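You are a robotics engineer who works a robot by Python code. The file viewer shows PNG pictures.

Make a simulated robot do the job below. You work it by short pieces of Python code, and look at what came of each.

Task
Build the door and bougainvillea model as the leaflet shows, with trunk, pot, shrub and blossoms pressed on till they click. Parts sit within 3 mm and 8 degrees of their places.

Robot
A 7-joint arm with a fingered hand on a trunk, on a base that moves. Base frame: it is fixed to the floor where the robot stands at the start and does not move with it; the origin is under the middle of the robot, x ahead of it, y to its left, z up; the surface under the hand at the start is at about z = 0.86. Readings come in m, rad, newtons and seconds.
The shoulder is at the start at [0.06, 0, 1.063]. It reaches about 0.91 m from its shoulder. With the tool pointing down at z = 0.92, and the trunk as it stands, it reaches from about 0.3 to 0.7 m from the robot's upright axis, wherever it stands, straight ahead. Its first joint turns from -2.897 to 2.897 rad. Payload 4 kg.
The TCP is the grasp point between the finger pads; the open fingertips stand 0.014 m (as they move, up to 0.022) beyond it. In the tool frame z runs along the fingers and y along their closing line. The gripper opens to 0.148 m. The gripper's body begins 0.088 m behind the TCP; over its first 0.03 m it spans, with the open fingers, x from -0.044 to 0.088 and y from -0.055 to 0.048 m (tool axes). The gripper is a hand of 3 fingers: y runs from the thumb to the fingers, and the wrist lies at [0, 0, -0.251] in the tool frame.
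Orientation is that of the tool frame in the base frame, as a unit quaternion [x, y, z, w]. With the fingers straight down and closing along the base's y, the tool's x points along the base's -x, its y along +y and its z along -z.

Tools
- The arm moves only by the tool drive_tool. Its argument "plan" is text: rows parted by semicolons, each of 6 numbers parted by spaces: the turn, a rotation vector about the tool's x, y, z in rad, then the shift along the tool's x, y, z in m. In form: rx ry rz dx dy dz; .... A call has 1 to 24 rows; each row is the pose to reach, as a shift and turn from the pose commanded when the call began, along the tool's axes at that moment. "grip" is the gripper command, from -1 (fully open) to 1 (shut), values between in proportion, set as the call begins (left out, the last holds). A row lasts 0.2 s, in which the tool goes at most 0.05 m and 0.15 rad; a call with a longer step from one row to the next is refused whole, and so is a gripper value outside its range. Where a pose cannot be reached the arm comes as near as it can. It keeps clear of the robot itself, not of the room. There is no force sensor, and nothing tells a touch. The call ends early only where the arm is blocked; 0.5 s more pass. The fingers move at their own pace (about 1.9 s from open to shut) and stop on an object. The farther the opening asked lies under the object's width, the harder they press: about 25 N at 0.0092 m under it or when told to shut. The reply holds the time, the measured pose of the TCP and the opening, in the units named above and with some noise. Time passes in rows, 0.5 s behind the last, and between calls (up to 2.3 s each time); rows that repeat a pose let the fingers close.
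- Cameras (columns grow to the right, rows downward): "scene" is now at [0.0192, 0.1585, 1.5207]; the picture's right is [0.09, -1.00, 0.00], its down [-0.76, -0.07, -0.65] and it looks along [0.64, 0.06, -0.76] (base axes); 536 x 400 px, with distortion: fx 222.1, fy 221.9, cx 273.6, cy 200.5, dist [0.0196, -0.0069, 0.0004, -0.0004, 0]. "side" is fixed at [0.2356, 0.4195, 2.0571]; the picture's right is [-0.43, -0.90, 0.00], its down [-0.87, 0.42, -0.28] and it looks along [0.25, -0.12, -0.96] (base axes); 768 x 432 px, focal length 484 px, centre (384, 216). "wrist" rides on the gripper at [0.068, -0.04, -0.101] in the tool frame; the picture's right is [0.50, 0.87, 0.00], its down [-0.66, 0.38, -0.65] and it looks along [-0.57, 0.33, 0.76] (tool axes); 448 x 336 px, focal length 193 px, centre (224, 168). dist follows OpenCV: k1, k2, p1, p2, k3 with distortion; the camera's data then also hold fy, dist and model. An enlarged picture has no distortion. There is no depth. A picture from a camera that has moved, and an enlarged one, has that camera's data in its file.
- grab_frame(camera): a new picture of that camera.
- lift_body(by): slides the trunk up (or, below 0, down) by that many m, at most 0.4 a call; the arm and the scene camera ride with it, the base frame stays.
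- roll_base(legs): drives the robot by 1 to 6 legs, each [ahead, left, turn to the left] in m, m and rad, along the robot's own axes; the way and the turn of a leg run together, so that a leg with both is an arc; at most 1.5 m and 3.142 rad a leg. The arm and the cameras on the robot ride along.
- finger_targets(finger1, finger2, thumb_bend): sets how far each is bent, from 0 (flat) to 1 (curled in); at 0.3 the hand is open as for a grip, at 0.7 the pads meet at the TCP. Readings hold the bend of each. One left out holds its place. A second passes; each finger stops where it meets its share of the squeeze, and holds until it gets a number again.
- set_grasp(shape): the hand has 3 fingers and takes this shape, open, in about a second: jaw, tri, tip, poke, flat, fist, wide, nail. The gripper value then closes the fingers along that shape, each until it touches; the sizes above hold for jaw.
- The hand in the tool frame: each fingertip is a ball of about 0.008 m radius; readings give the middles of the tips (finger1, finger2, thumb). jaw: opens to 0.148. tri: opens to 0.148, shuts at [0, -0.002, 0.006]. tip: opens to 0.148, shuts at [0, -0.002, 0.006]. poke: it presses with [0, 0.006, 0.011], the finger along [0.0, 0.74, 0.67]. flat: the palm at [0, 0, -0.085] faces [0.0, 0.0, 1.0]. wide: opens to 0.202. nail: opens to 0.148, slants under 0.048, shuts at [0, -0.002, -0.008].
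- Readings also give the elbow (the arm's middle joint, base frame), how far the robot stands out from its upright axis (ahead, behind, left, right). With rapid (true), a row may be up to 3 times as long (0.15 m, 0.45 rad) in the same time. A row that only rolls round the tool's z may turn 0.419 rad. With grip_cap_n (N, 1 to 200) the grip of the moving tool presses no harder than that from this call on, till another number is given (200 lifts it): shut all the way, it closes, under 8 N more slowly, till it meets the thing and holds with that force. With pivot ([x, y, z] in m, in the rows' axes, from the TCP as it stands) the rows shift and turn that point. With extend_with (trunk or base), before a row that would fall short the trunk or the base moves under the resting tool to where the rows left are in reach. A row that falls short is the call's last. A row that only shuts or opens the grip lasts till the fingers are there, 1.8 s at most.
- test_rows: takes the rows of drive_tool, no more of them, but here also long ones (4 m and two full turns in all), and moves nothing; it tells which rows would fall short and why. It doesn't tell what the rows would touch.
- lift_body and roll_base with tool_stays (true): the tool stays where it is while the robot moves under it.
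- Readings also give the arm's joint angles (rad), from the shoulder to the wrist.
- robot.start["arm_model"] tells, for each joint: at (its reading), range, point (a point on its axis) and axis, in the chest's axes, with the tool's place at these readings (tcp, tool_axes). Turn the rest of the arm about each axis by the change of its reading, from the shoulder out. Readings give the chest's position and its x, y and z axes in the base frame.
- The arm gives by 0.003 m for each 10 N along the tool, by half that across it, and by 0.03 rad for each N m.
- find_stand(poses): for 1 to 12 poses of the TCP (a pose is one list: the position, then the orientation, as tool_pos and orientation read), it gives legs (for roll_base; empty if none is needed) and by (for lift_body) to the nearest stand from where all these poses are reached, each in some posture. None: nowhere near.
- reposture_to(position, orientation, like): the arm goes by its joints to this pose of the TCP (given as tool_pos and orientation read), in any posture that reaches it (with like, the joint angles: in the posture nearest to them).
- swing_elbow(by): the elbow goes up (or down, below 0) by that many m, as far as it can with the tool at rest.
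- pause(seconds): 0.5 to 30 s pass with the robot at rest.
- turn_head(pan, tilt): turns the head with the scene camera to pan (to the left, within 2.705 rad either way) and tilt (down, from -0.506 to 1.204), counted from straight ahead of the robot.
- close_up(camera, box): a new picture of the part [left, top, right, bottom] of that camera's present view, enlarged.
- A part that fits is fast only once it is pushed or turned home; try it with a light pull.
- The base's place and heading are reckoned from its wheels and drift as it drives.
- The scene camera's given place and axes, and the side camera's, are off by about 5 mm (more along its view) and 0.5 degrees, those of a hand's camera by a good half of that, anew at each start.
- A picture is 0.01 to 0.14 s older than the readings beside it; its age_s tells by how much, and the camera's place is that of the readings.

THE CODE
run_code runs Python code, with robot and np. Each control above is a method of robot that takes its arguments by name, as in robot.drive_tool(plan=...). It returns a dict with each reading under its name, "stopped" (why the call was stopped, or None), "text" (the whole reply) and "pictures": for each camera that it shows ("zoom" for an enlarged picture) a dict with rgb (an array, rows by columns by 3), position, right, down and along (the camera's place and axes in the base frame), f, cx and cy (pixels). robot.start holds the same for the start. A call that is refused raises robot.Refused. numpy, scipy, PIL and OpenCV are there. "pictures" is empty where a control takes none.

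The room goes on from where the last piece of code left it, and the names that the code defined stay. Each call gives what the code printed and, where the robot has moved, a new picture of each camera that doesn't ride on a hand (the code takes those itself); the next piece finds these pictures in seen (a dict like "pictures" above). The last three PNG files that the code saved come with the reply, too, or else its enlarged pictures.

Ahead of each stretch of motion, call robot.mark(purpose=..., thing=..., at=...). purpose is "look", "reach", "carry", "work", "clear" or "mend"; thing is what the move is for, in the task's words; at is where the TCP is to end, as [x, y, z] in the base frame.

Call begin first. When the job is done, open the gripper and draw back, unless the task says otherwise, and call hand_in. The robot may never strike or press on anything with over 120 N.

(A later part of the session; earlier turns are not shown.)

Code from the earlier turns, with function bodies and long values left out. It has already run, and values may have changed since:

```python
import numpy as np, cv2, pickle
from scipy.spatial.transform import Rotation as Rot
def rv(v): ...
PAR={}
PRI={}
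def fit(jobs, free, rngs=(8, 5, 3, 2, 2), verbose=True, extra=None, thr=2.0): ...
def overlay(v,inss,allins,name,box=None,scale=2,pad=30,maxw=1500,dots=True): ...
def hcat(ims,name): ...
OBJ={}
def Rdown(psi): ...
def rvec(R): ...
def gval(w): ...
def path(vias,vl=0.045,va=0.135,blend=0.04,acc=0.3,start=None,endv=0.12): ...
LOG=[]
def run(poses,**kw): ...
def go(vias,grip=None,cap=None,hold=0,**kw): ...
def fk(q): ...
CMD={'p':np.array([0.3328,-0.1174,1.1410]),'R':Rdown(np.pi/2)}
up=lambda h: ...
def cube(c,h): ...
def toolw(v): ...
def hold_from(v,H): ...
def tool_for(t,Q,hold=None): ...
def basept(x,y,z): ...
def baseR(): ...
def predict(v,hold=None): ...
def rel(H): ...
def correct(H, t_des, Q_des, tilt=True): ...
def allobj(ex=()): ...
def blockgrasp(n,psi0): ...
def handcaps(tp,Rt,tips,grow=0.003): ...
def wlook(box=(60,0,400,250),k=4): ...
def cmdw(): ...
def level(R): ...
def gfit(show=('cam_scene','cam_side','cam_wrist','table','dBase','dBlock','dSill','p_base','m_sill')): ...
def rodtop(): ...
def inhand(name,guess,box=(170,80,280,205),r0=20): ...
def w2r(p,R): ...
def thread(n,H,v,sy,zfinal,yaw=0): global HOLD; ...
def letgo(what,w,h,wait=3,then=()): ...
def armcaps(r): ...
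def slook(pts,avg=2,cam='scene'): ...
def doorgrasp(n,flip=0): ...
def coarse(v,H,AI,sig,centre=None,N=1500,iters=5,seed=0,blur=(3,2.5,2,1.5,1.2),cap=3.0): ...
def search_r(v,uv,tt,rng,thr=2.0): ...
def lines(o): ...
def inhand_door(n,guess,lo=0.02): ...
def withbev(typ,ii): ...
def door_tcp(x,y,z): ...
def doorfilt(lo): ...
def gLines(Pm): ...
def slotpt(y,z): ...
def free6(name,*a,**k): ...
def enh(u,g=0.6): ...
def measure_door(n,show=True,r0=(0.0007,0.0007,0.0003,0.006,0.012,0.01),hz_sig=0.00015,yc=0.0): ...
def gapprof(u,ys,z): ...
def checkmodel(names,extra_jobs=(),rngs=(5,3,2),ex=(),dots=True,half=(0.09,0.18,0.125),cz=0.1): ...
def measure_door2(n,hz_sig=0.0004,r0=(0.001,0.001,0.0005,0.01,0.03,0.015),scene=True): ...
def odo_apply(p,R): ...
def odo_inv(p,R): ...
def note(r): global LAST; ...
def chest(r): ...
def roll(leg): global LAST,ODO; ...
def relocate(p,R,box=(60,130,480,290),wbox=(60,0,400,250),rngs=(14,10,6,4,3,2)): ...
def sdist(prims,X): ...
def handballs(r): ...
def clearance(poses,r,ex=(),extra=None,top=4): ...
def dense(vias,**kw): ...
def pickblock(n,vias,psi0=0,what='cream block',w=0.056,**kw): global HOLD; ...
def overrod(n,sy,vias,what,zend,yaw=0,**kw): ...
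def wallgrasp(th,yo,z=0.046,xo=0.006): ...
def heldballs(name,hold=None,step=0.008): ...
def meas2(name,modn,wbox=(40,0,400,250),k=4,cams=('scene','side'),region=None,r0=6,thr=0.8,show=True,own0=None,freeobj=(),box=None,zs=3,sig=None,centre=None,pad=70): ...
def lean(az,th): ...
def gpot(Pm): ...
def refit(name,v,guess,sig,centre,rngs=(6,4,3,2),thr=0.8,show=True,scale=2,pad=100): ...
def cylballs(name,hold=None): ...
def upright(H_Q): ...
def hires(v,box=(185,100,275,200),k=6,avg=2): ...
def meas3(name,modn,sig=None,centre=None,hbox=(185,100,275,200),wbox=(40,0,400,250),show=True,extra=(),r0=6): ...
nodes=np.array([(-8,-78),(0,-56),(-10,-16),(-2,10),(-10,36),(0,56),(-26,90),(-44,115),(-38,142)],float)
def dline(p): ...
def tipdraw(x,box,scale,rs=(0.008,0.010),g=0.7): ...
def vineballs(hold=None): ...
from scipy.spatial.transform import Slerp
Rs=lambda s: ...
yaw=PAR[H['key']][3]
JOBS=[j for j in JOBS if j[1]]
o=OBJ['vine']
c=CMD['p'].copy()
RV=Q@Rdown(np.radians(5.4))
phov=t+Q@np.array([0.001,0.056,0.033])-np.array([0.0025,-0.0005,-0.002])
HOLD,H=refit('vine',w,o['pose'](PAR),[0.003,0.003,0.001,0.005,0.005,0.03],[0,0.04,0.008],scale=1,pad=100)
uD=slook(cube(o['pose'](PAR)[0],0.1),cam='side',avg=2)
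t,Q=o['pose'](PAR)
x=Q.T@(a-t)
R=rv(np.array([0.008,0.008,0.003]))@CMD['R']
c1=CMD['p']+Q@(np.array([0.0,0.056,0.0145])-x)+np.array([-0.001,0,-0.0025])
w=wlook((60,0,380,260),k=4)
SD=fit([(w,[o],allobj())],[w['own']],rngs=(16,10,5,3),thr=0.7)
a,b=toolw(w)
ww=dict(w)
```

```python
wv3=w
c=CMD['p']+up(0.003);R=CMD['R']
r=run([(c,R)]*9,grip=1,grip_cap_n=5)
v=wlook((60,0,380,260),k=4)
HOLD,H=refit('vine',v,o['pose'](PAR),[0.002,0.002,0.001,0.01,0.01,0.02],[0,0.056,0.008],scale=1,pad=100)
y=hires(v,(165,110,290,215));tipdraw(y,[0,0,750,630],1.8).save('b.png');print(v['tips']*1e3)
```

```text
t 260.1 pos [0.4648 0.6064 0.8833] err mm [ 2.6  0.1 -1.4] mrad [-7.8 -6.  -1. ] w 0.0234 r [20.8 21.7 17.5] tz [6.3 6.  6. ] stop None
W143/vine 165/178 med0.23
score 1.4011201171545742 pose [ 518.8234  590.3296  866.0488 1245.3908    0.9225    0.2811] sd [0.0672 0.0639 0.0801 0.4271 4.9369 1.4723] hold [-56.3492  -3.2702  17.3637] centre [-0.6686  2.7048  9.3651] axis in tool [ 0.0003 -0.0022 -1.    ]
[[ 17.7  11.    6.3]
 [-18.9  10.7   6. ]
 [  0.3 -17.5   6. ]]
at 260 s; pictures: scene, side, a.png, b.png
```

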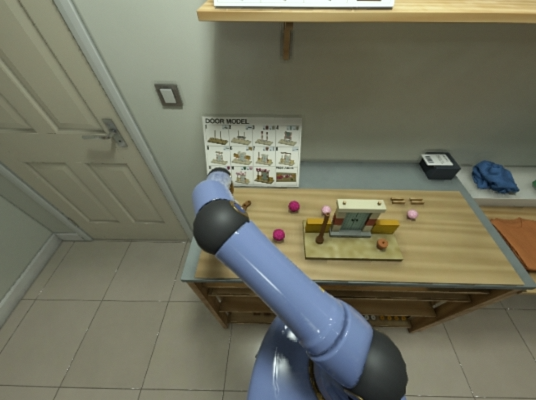

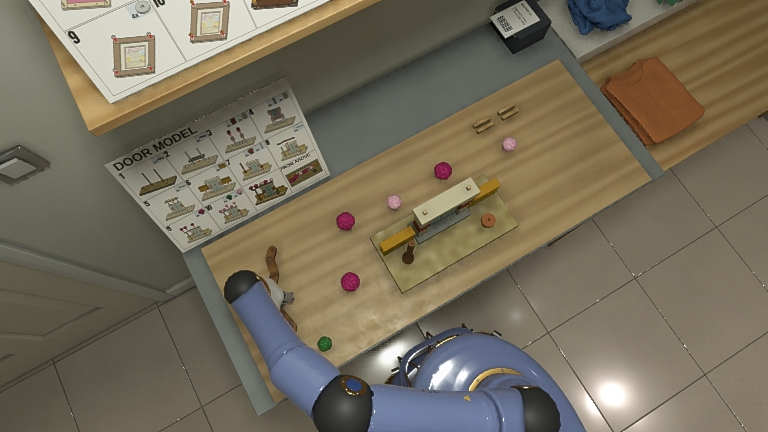

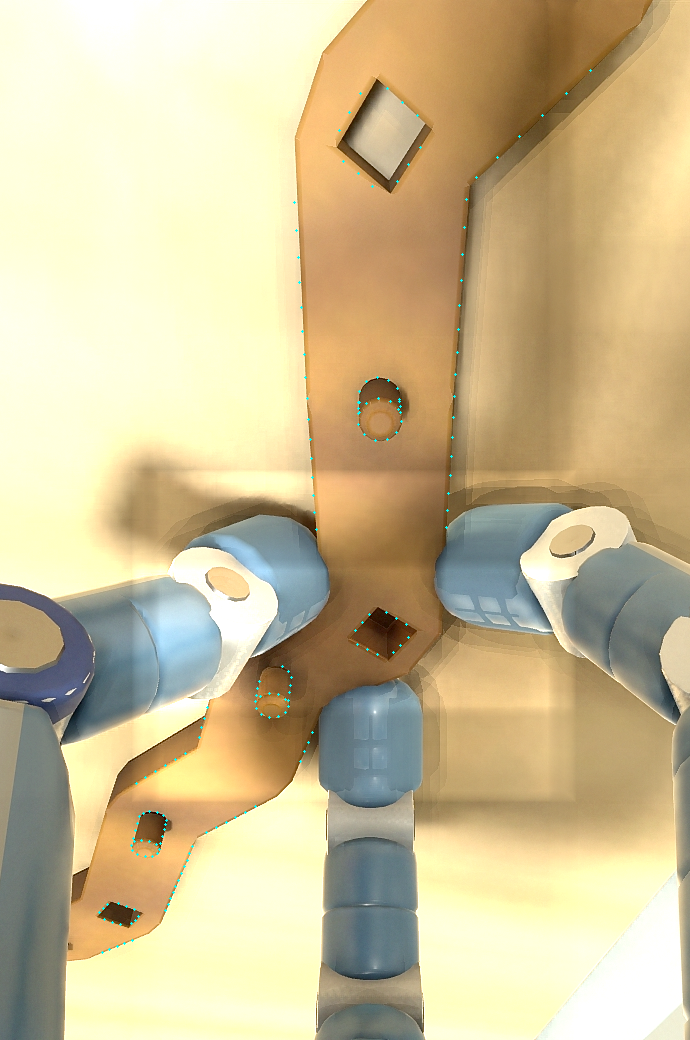

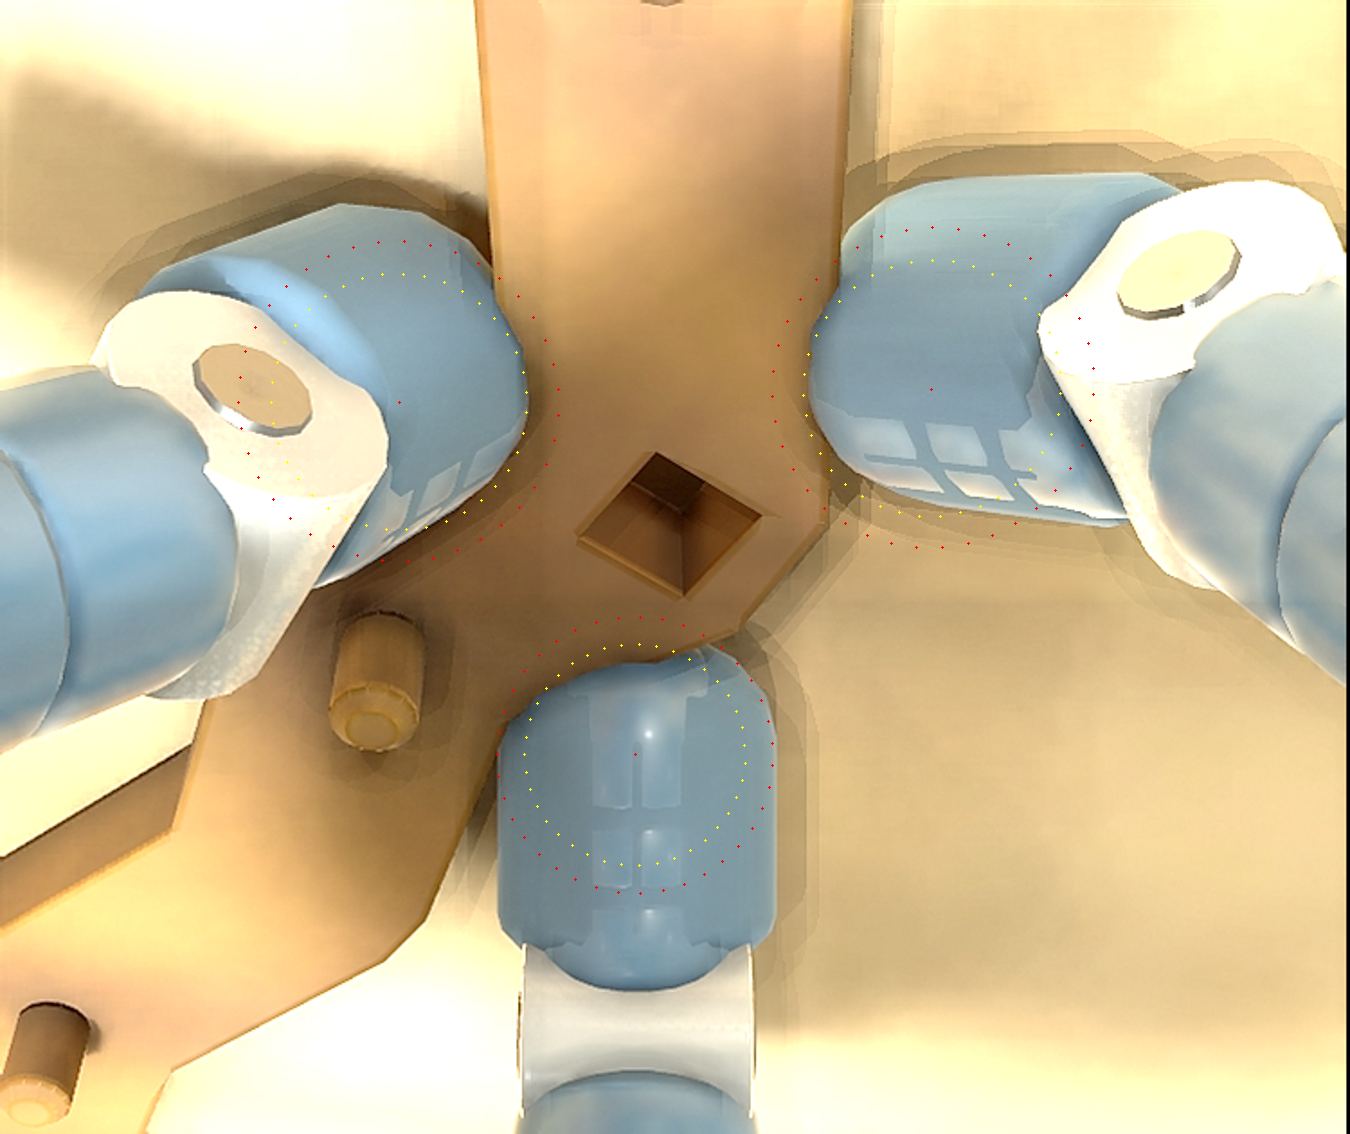

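```python
HOLD1=HOLD
c=CMD['p'].copy();R=CMD['R'].copy();B=baseR()
ph,Rh=tool_for(basept(0,0,0.186),B);ph=ph-np.array([0.002,-0.0005,-0.001])
sl=Slerp([0,1],Rot.from_matrix([R,Rh]));Rs=lambda s:sl(s).as_matrix()
pA=c+np.array([0.0,-0.015,0.04])
clearance(dense([(pA,Rs(0.25))]),0.02,ex=['vine'],extra=vineballs(),top=3)
robot.mark(purpose='carry',thing='vine',at=[float(x) for x in ph-up(0.021)])
r=run([(c+up(0.003),R),(c+up(0.008),R)]+path([(pA,Rs(0.25))],start=(c+up(0.008),R),va=0.09,endv=0.5))
v=wlook((60,0,380,260),k=4)
HOLD,H=refit('vine',v,predict(v,HOLD1),[0.001,0.001,0.002,0.03,0.03,0.01],[0,0.056,0.008],scale=1,pad=100)
print((HOLD[0]-HOLD1[0])*1e3,rvec(HOLD[1]@HOLD1[1].T)*1e3)
```

```text
clearance mm: [(47.5, 'G', 0), (97.0, 'M1', 5), (97.3, 'M2', 0)]
t 262.1 pos [0.465  0.5924 0.9207] err mm [ 2.7  1.1 -4. ] mrad [-4.8 -6.2 -1.6] w 0.021 r [20.8 21.3 17.5] tz [5.7 4.8 6. ] stop None
W145/vine 157/174 med0.25
score 1.3323519390007066 pose [512.067  560.2899 903.0304 940.1346  35.9211 -32.8774] sd [0.0719 0.0586 0.0839 0.4033 4.4707 2.6564] hold [-56.5594  -3.9106  17.4416] centre [-0.8565  2.2272  9.7275] axis in tool [ 0.0104 -0.0462 -0.9989]
[-0.2103 -0.6404  0.0779] [-44.0824  -9.9012   9.1416]
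at 262 s; pictures: scene, side, a.png
```

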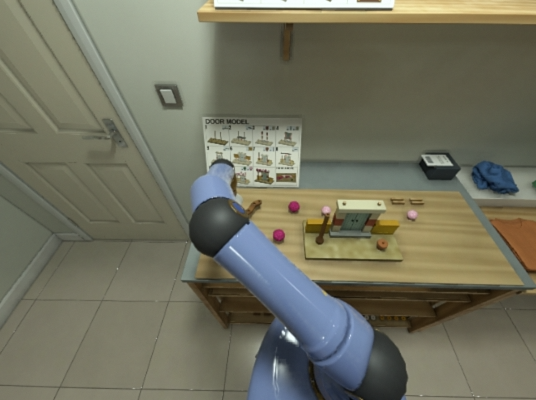

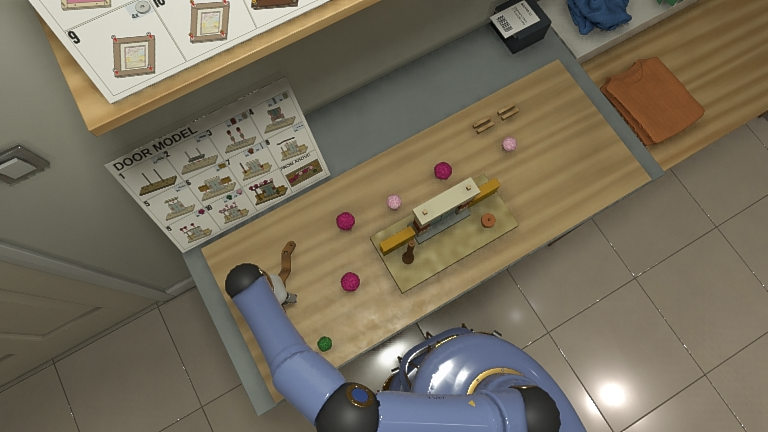

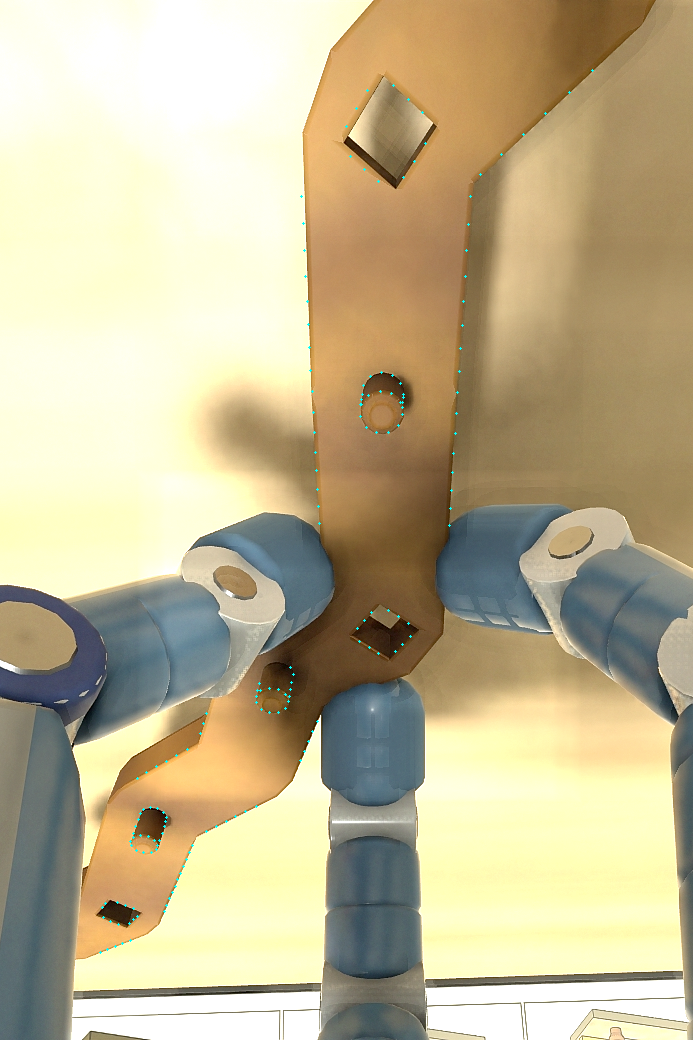

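```python
HOLD2=HOLD
pB=CMD['p']+np.array([0.0,-0.025,0.03])
clearance(dense([(pB,Rs(0.5))]),0.02,ex=['vine'],extra=vineballs(),top=3)
r=go([(pB,Rs(0.5))],va=0.09,endv=0.5)
v=wlook((60,0,380,260),k=4)
HOLD,H=refit('vine',v,predict(v,HOLD2),[0.001,0.001,0.002,0.03,0.03,0.01],[0,0.056,0.008],scale=1,pad=100)
print((HOLD[0]-HOLD2[0])*1e3,rvec(HOLD[1]@HOLD2[1].T)*1e3)
```

```text
clearance mm: [(55.2, 'G', 0), (66.3, 'M1', 5), (77.6, 'M2', 5)]
t 263.8 pos [0.4651 0.5669 0.9519] err mm [ 2.8  0.6 -2.8] mrad [-4.5 -8.3  0.4] w 0.0207 r [21.5 21.6 16.9] tz [5.9 5.5 7.1] stop None
W146/vine 148/163 med0.30
score 1.3275159784799526 pose [501.6663 523.642  933.9941 658.7617  26.7787 -47.1466] sd [0.0749 0.0577 0.0842 0.4353 4.149  4.2285] hold [-56.517   -3.5103  17.4534] centre [-0.7624  2.2115  9.7924] axis in tool [ 0.0115 -0.0513 -0.9986]
[0.0425 0.4004 0.0118] [-5.0654 -1.4928 -6.7664]
at 264 s; pictures: scene, side, a.png
```

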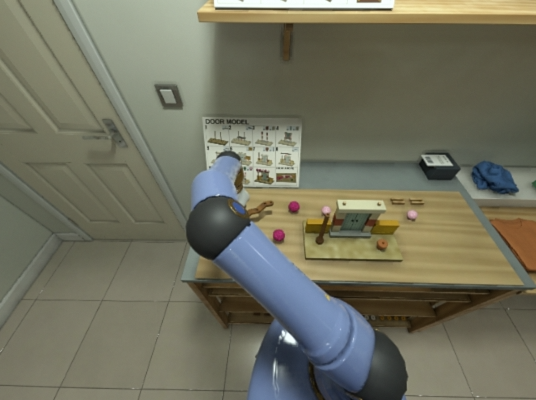

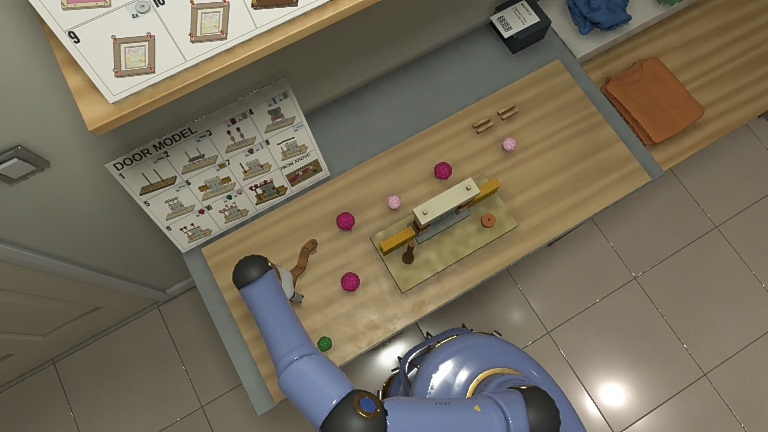

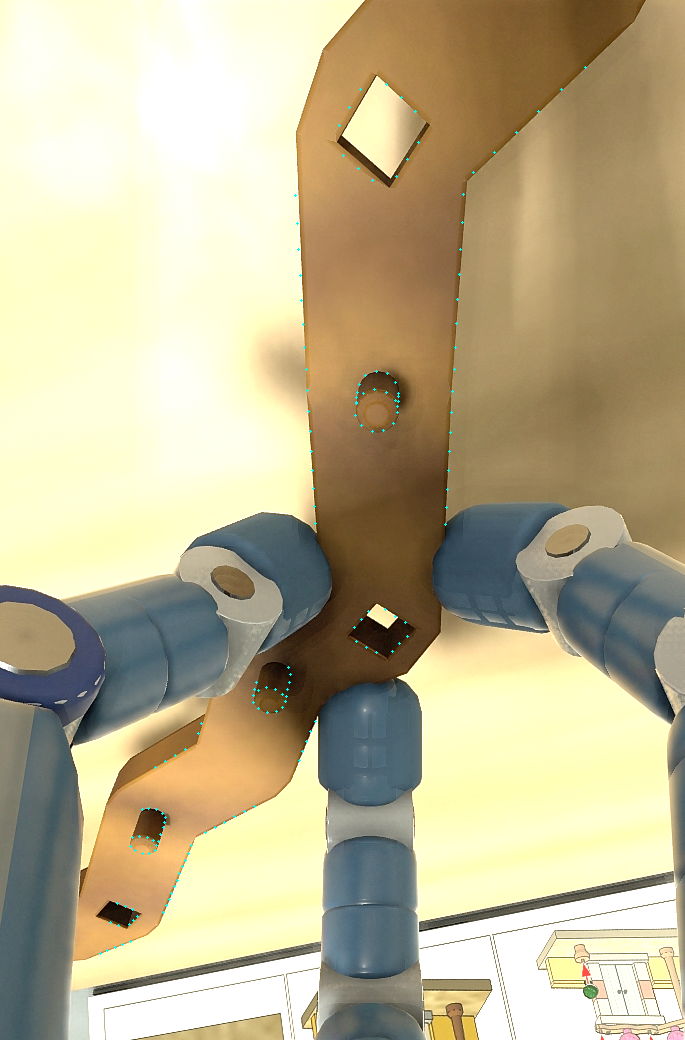

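```python
HOLD3=HOLD
ph,Rh=tool_for(basept(0,0,0.184),B);ph=ph-np.array([0.002,-0.0003,-0.0015]);Rh=rv(np.array([0.005,0.006,0]))@Rh
c=CMD['p'].copy();R=CMD['R'].copy();sl=Slerp([0,1],Rot.from_matrix([R,Rh]))
vias=[(np.array([0.465,0.47,1.115]),Rs(0.6)),(ph+np.array([0,0.03,0.024]),Rh),(ph,Rh)]
out=clearance(dense(vias),0.02,ex=['vine'],extra=vineballs(),top=6)
assert out[0][0]>3
r=go(vias,vl=0.04,va=0.09)
MODV=('base','sill','lintel','trunk','w1','w2','B2','R2','B3','pot')
REGV=cube(basept(-0.015,0.03,0.175),(0.05,0.14,0.025))
H,v,jobs=meas2('vine',MODV,wbox=(40,0,400,270),region=REGV,sig=[0.001,0.001,0.001,0.01,0.01,0.005],centre=[0,0.056,0.008],zs=2.5)
```

```text
clearance mm: [(4.8, 'base', 55), (7.2, 'trunk', 55), (14.3, 'lintel', 55), (34.2, 'B4', 55), (35.2, 'B3', 55), (36.2, 'd2', 55)]
t 267.3 pos [0.4687 0.2105 1.0909] err mm [ 2.5  0.3 -0.5] mrad [-6.4 -4.5 -0.8] w 0.0201 r [20.5 21.8 16.9] tz [5.8 5.3 7.1] stop None
W147/base 40/63 med0.39; W147/sill 71/106 med0.31; W147/lintel 32/63 med0.51; W147/trunk 20/104 med0.75; W147/w1 67/134 med0.21; W147/B2 11/71 med0.59; W147/R2 24/77 med0.39; W147/B3 17/32 med0.35; W147/pot 73/77 med0.29; W147/vine 140/160 med0.37; SC148/base 11/22 med0.89; SC148/lintel 43/55 med0.25; SC148/w2 144/148 med0.24; SC148/pot 20/21 med0.12; SC148/vine 95/97 med0.18; SI149/base 63/74 med0.51; SI149/sill 14/14 med0.22; SI149/lintel 24/39 med0.18; SI149/trunk 12/12 med0.56; SI149/w1 116/141 med0.34; SI149/w2 127/141 med0.34; SI149/pot 74/75 med0.31; SI149/vine 79/80 med0.28
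own [ 0.46 -1.61  0.94 -2.12  0.22  0.05] | rel [ -0.6    0.43 182.8 ] [18.6 17.6 -6.6] sd [0.09 0.07 0.13 0.44 1.7  5.08]
hold [-56.47  -3.95  18.72] tool-cmd [ 1.88  0.16 -1.59]
at 267 s; pictures: scene, side, a.png, b.png
```

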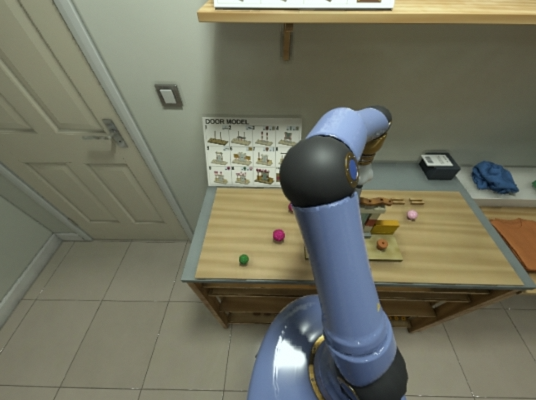

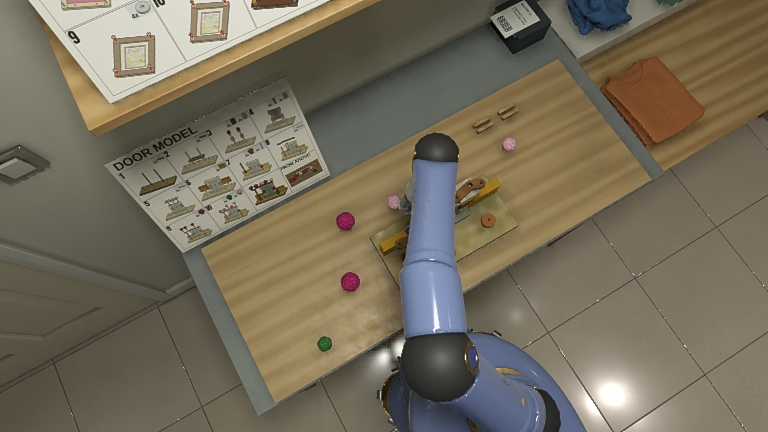

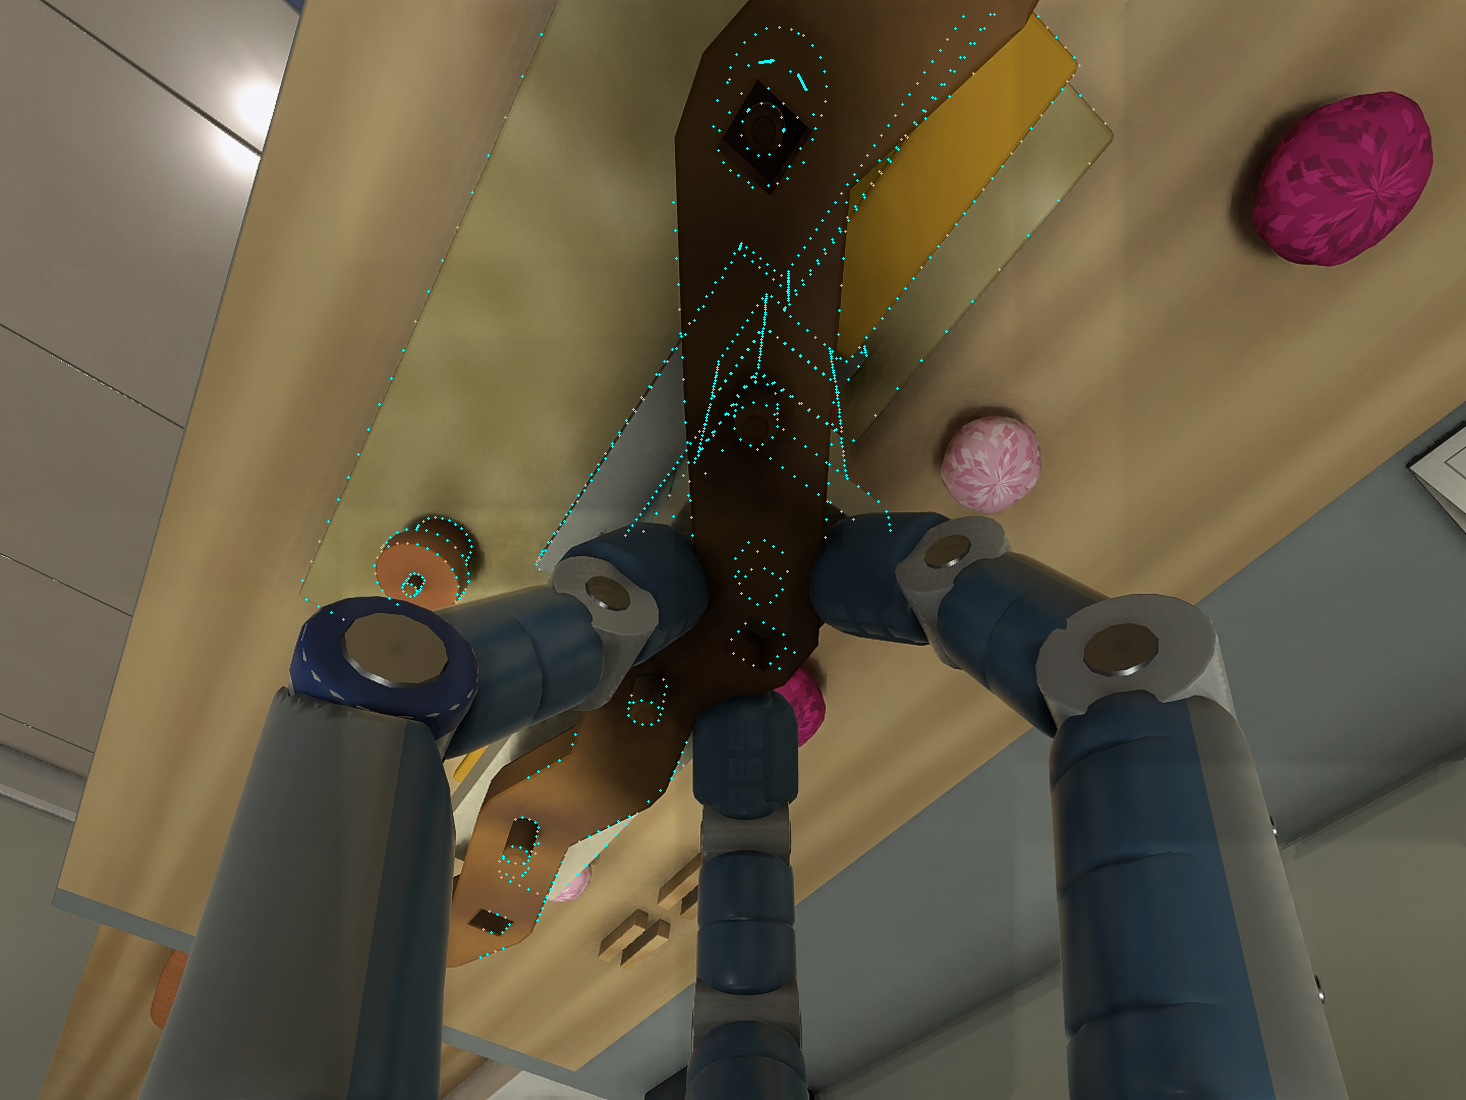

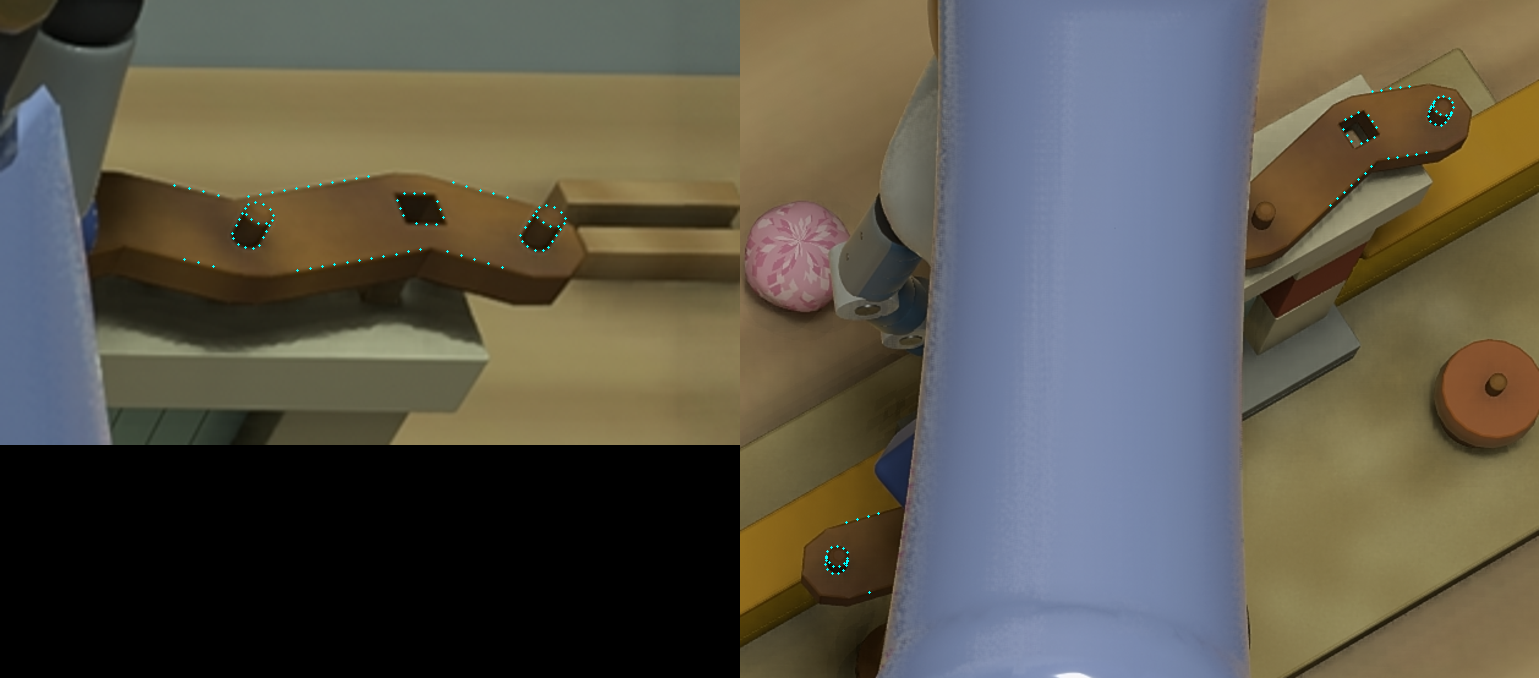

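```python
def vmask(x,H):
    y=dict(x);t,Q=H['pose'](PAR);N=[t+Q@np.r_[n*1e-3,0.005] for n in nodes]
    y['caps']=list(x.get('caps') or [])+[(a,b,0.0135) for a,b in zip(N[:-1],N[1:])];return y
def vfit(H,vs,show=True,rngs=(6,4,3,2)):
    mod=[OBJ[n] for n in MODV+('R1','B1','B4')];AI=allobj(['vine'])+[H];jb=[]
    for x in vs: jb+=[(vmask(x,H),mod,AI),(x,[H],AI)]
    SD=fit(jb,[x['own'] for x in vs if x['cam']!='side']+[H['key']],rngs=rngs,thr=0.6,verbose=False)
    t,Q=H['pose'](PAR);B=baseR();o0=basept(0,0,0)
    print('own',np.round(PAR[vs[0]['own']]*1e3,2),'rel',*rel(H),'sd',np.round(SD[H['key']]*1e3,2))
    for nm,p in(('R',(0,-0.056)),('L',(0,0.056)),('T',(-0.0441,0.115))):
        print(nm,np.round((B.T@(t+Q@np.r_[p,0]-o0)-np.r_[p,0])*1e3,2),end='  ')
    print('\nhold',np.round(hold_from(vs[0],H)[0]*1e3,2),'axis',hold_from(vs[0],H)[1][:,2],'tool-cmd',np.round((toolw(vs[0])[0]-cmdw())*1e3,2))
    if show:
        w_=dict(vs[0]);w_['rgb']=enh(vs[0],0.6);m_=vmask(vs[0],H);m_['rgb']=w_['rgb'];bx=[380,0,1100,1000]
        hcat([overlay(w_,[H],AI,None,box=bx,scale=1),overlay(m_,mod,AI,None,box=bx,scale=1)],'a.png')
        hcat([overlay(x,[H],AI,None,scale=2.5,pad=60,maxw=800) for x in vs[1:]],'b.png')
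vs=[j[0] for j in jobs];print(type(vs[1].get('caps')),len(vs[1].get('caps') or []))
vfit(H,vs)
```

```text
<class 'list'> 10
own [ 0.47 -1.54  0.91 -2.5   0.35 -0.01] rel [ -0.6    0.48 182.78] [17.9 17.7 -6.8] sd [0.1  0.08 0.15 0.48 1.74 5.08]
R [ -0.98   0.49 181.78]  L [ -0.21   0.47 183.78]  T [  0.21   0.75 185.61]  
hold [-56.48  -3.95  18.72] axis [-0.0106 -0.0381 -0.9992] tool-cmd [ 1.89  0.23 -1.62]
at 267 s; pictures: a.png, b.png
```

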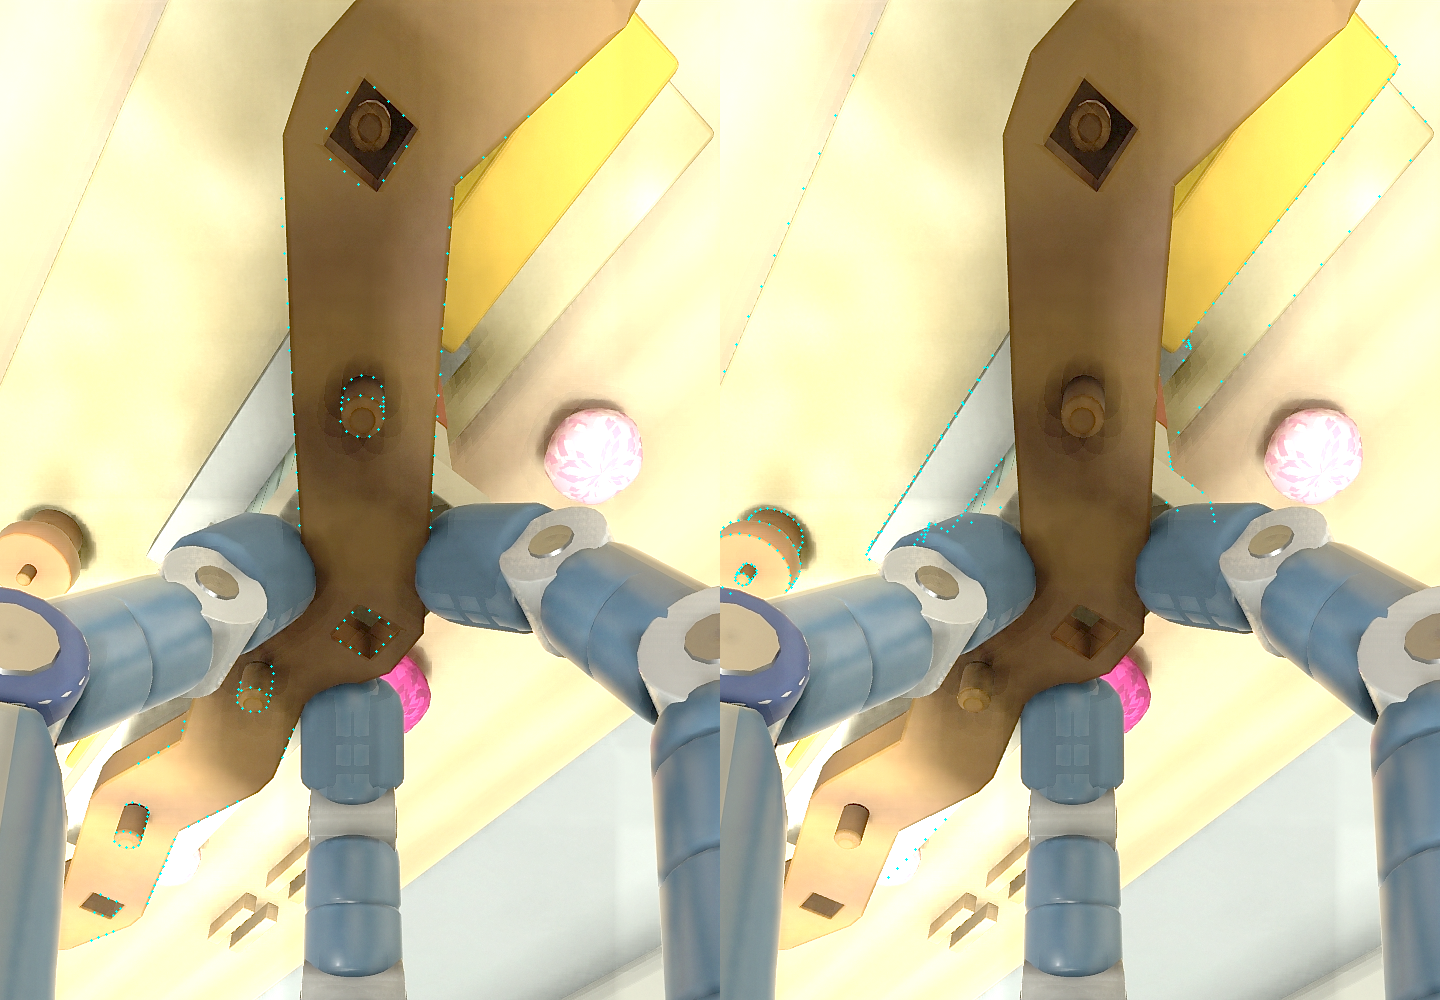

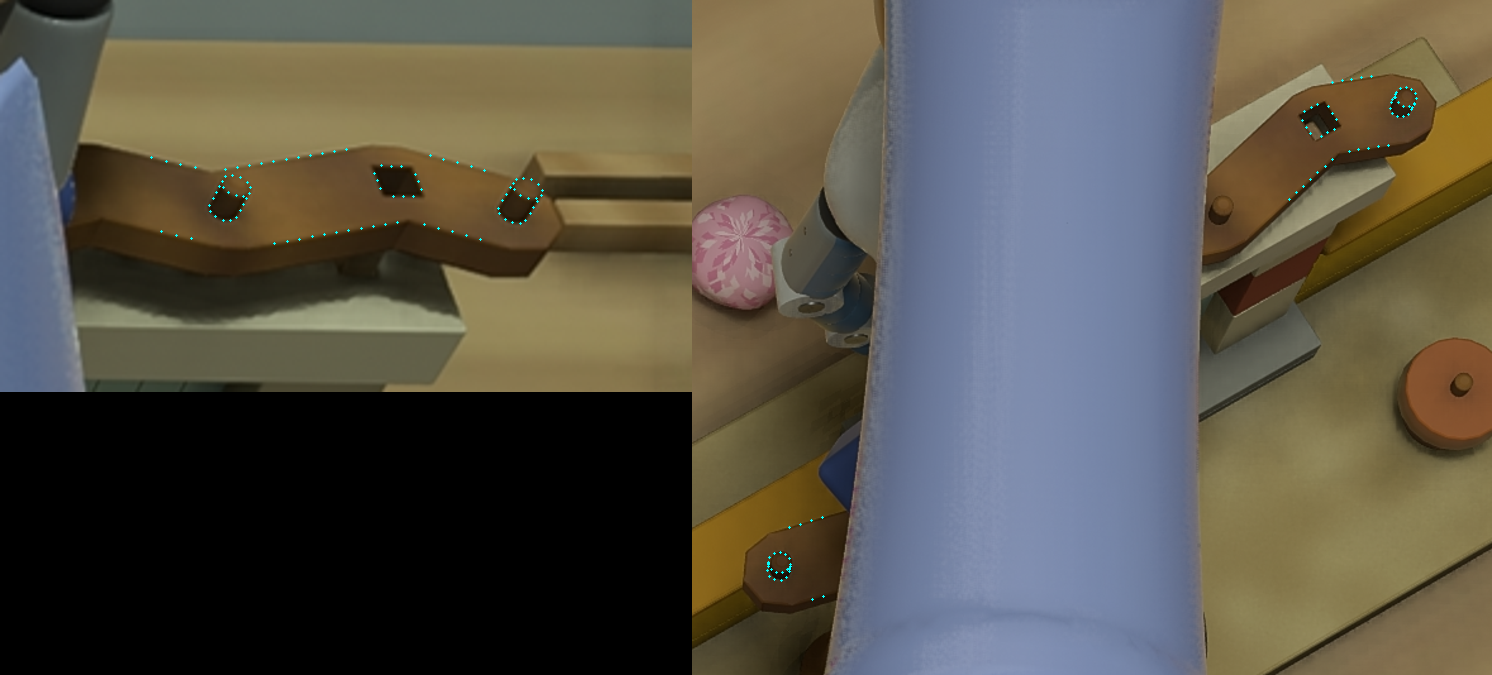

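```python
def vmeas(show=True):
    v=wlook((40,0,400,270),4);PRI[v['own']][1][:]=[0.0012]*3+[0.003]*3
    H=free6('vine',*predict(v),tag='_'+v['name']);AI=allobj(['vine'])+[H]
    fit([(vmask(v,H),[OBJ[n] for n in MODV],AI)],[v['own']],rngs=(10,6,4),verbose=False,thr=0.7)
    H=free6('vine',*predict(v),tag='_'+v['name']);AI=allobj(['vine'])+[H]
    coarse(v,H,AI,[0.0007,0.0007,0.001,0.01,0.01,0.004],centre=[0,0.056,0.008]);PRI[H['key']][0][:]=PAR[H['key']]
    vs=[v,slook(REGV,avg=3),slook(REGV,cam='side',avg=3)];vfit(H,vs,show);return H,v,vs
HOLD=hold_from(vs[0],H)
c0,R0=correct(H,basept(0,0,0.1765),B);print((c0-CMD['p'])*1e3,rvec(R0@CMD['R'].T)*1e3)
r=run([(c0+up(0.003),R0),(c0,R0)])
H,v,vs=vmeas()
```

```text
[-0.1301 -0.1505 -7.3539] [-16.5155 -18.9434   6.7645]
t 267.9 pos [0.4666 0.2098 1.0836] err mm [ 0.5 -0.2 -0.5] mrad [-6.2 -5.7  1.3] w 0.0201 r [20.5 21.8 16.9] tz [5.8 5.3 7.1] stop None
own [ 0.45 -0.21  0.31 -0.74  1.29 -1.48] rel [ -0.4   -0.45 176.75] [0.2 0.8 1.5] sd [0.1  0.08 0.14 0.46 1.68 4.92]
R [ -0.31  -0.45 176.74]  L [ -0.48  -0.45 176.76]  T [ -0.57  -0.51 176.81]  
hold [-56.5   -3.98  18.74] axis [-0.0107 -0.0361 -0.9993] tool-cmd [ 1.47 -0.26 -1.3 ]
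at 268 s; pictures: scene, side, a.png, b.png
```

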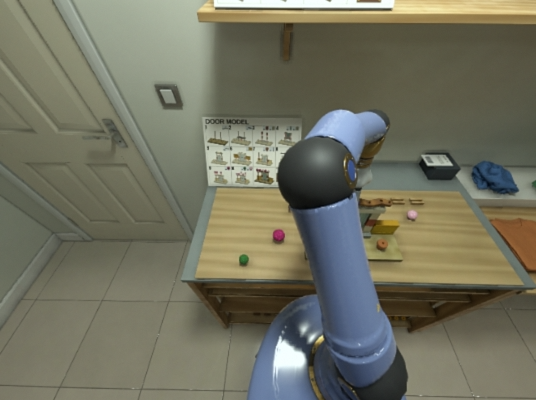

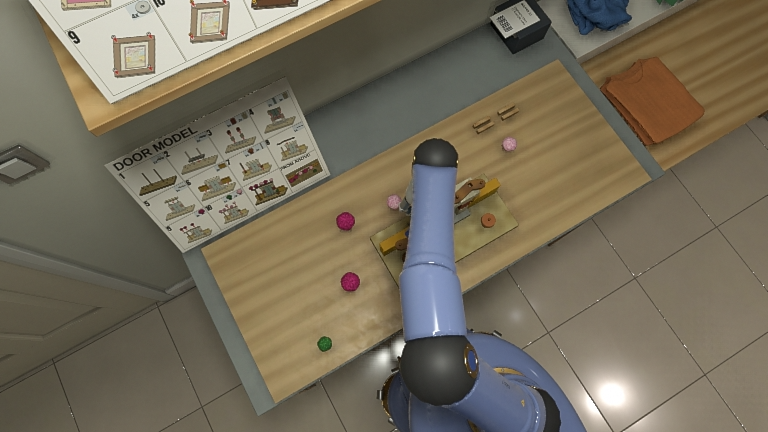

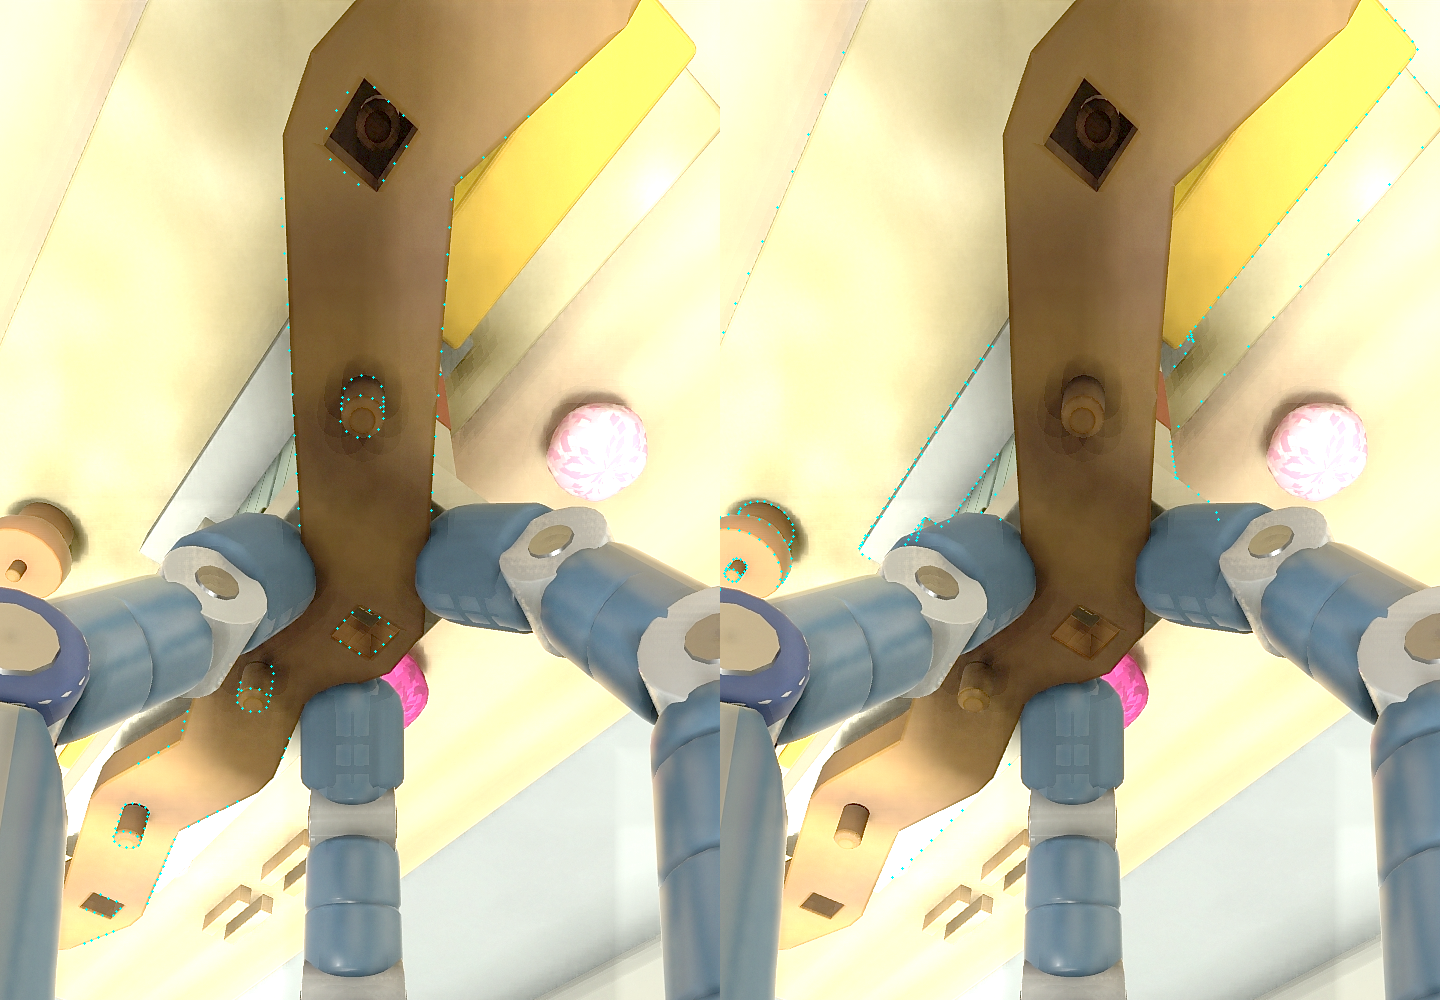

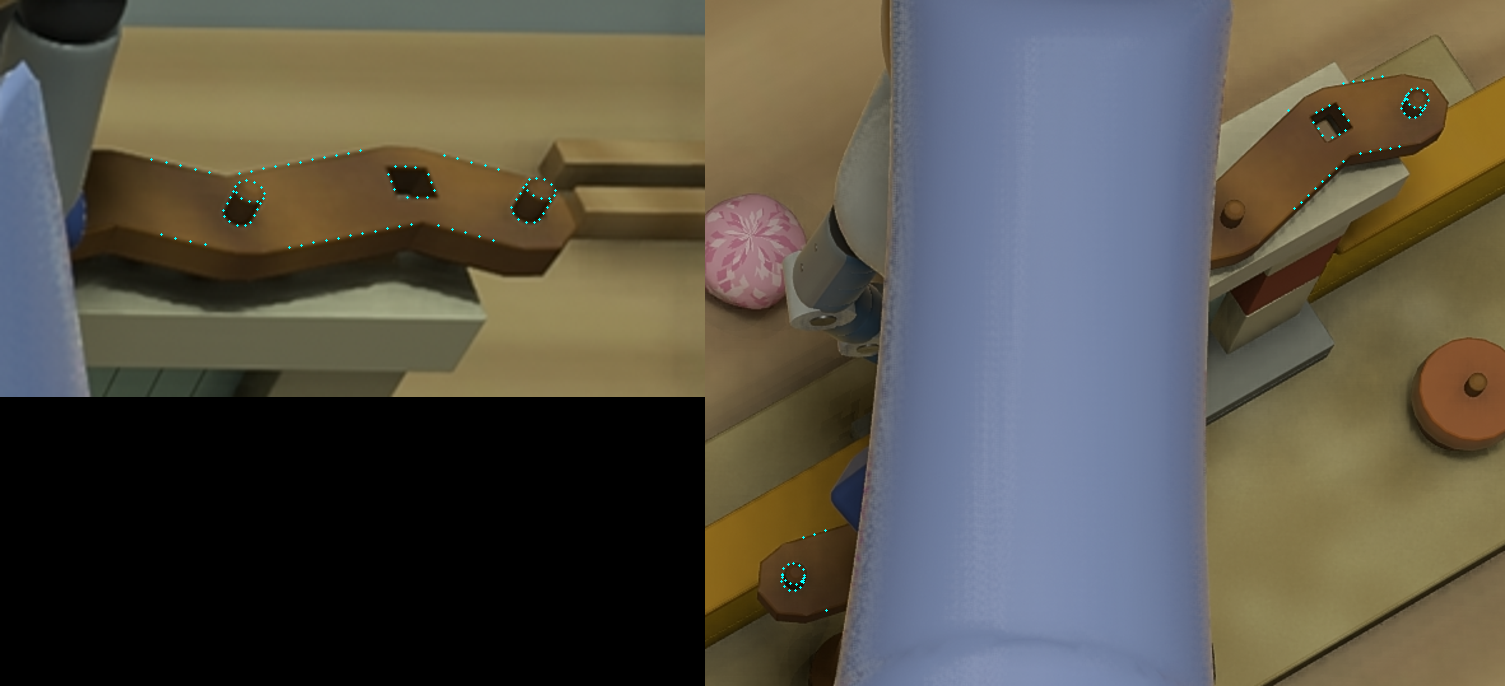

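```python
HOLD=hold_from(v,H)
c0=CMD['p']+B@np.array([0.0004,0.0005,0]);R0=CMD['R']
r=run([(c0-up(h),R0) for h in(0.0005,0.0018,0.0035,0.0058)])
H,v,vs=vmeas()
```

```text
t 269.2 pos [0.4685 0.2114 1.0774] err mm [ 2.1  0.9 -0.9] mrad [-3.4 -5.4  1.3] w 0.0201 r [20.5 21.8 16.9] tz [5.8 5.3 7.1] stop None
own [ 1.83 -0.41  0.13 -0.35  1.07  0.18] rel [  0.45   0.16 171.28] [ 0.4 -1.2 -0. ] sd [0.09 0.08 0.14 0.47 1.77 4.92]
R [  0.45   0.16 171.25]  L [  0.45   0.16 171.3 ]  T [  0.46   0.16 171.27]  
hold [-56.53  -4.07  18.8 ] axis [-0.0102 -0.0383 -0.9992] tool-cmd [ 2.01 -0.08 -0.9 ]
at 269 s; pictures: scene, side, a.png, b.png
```

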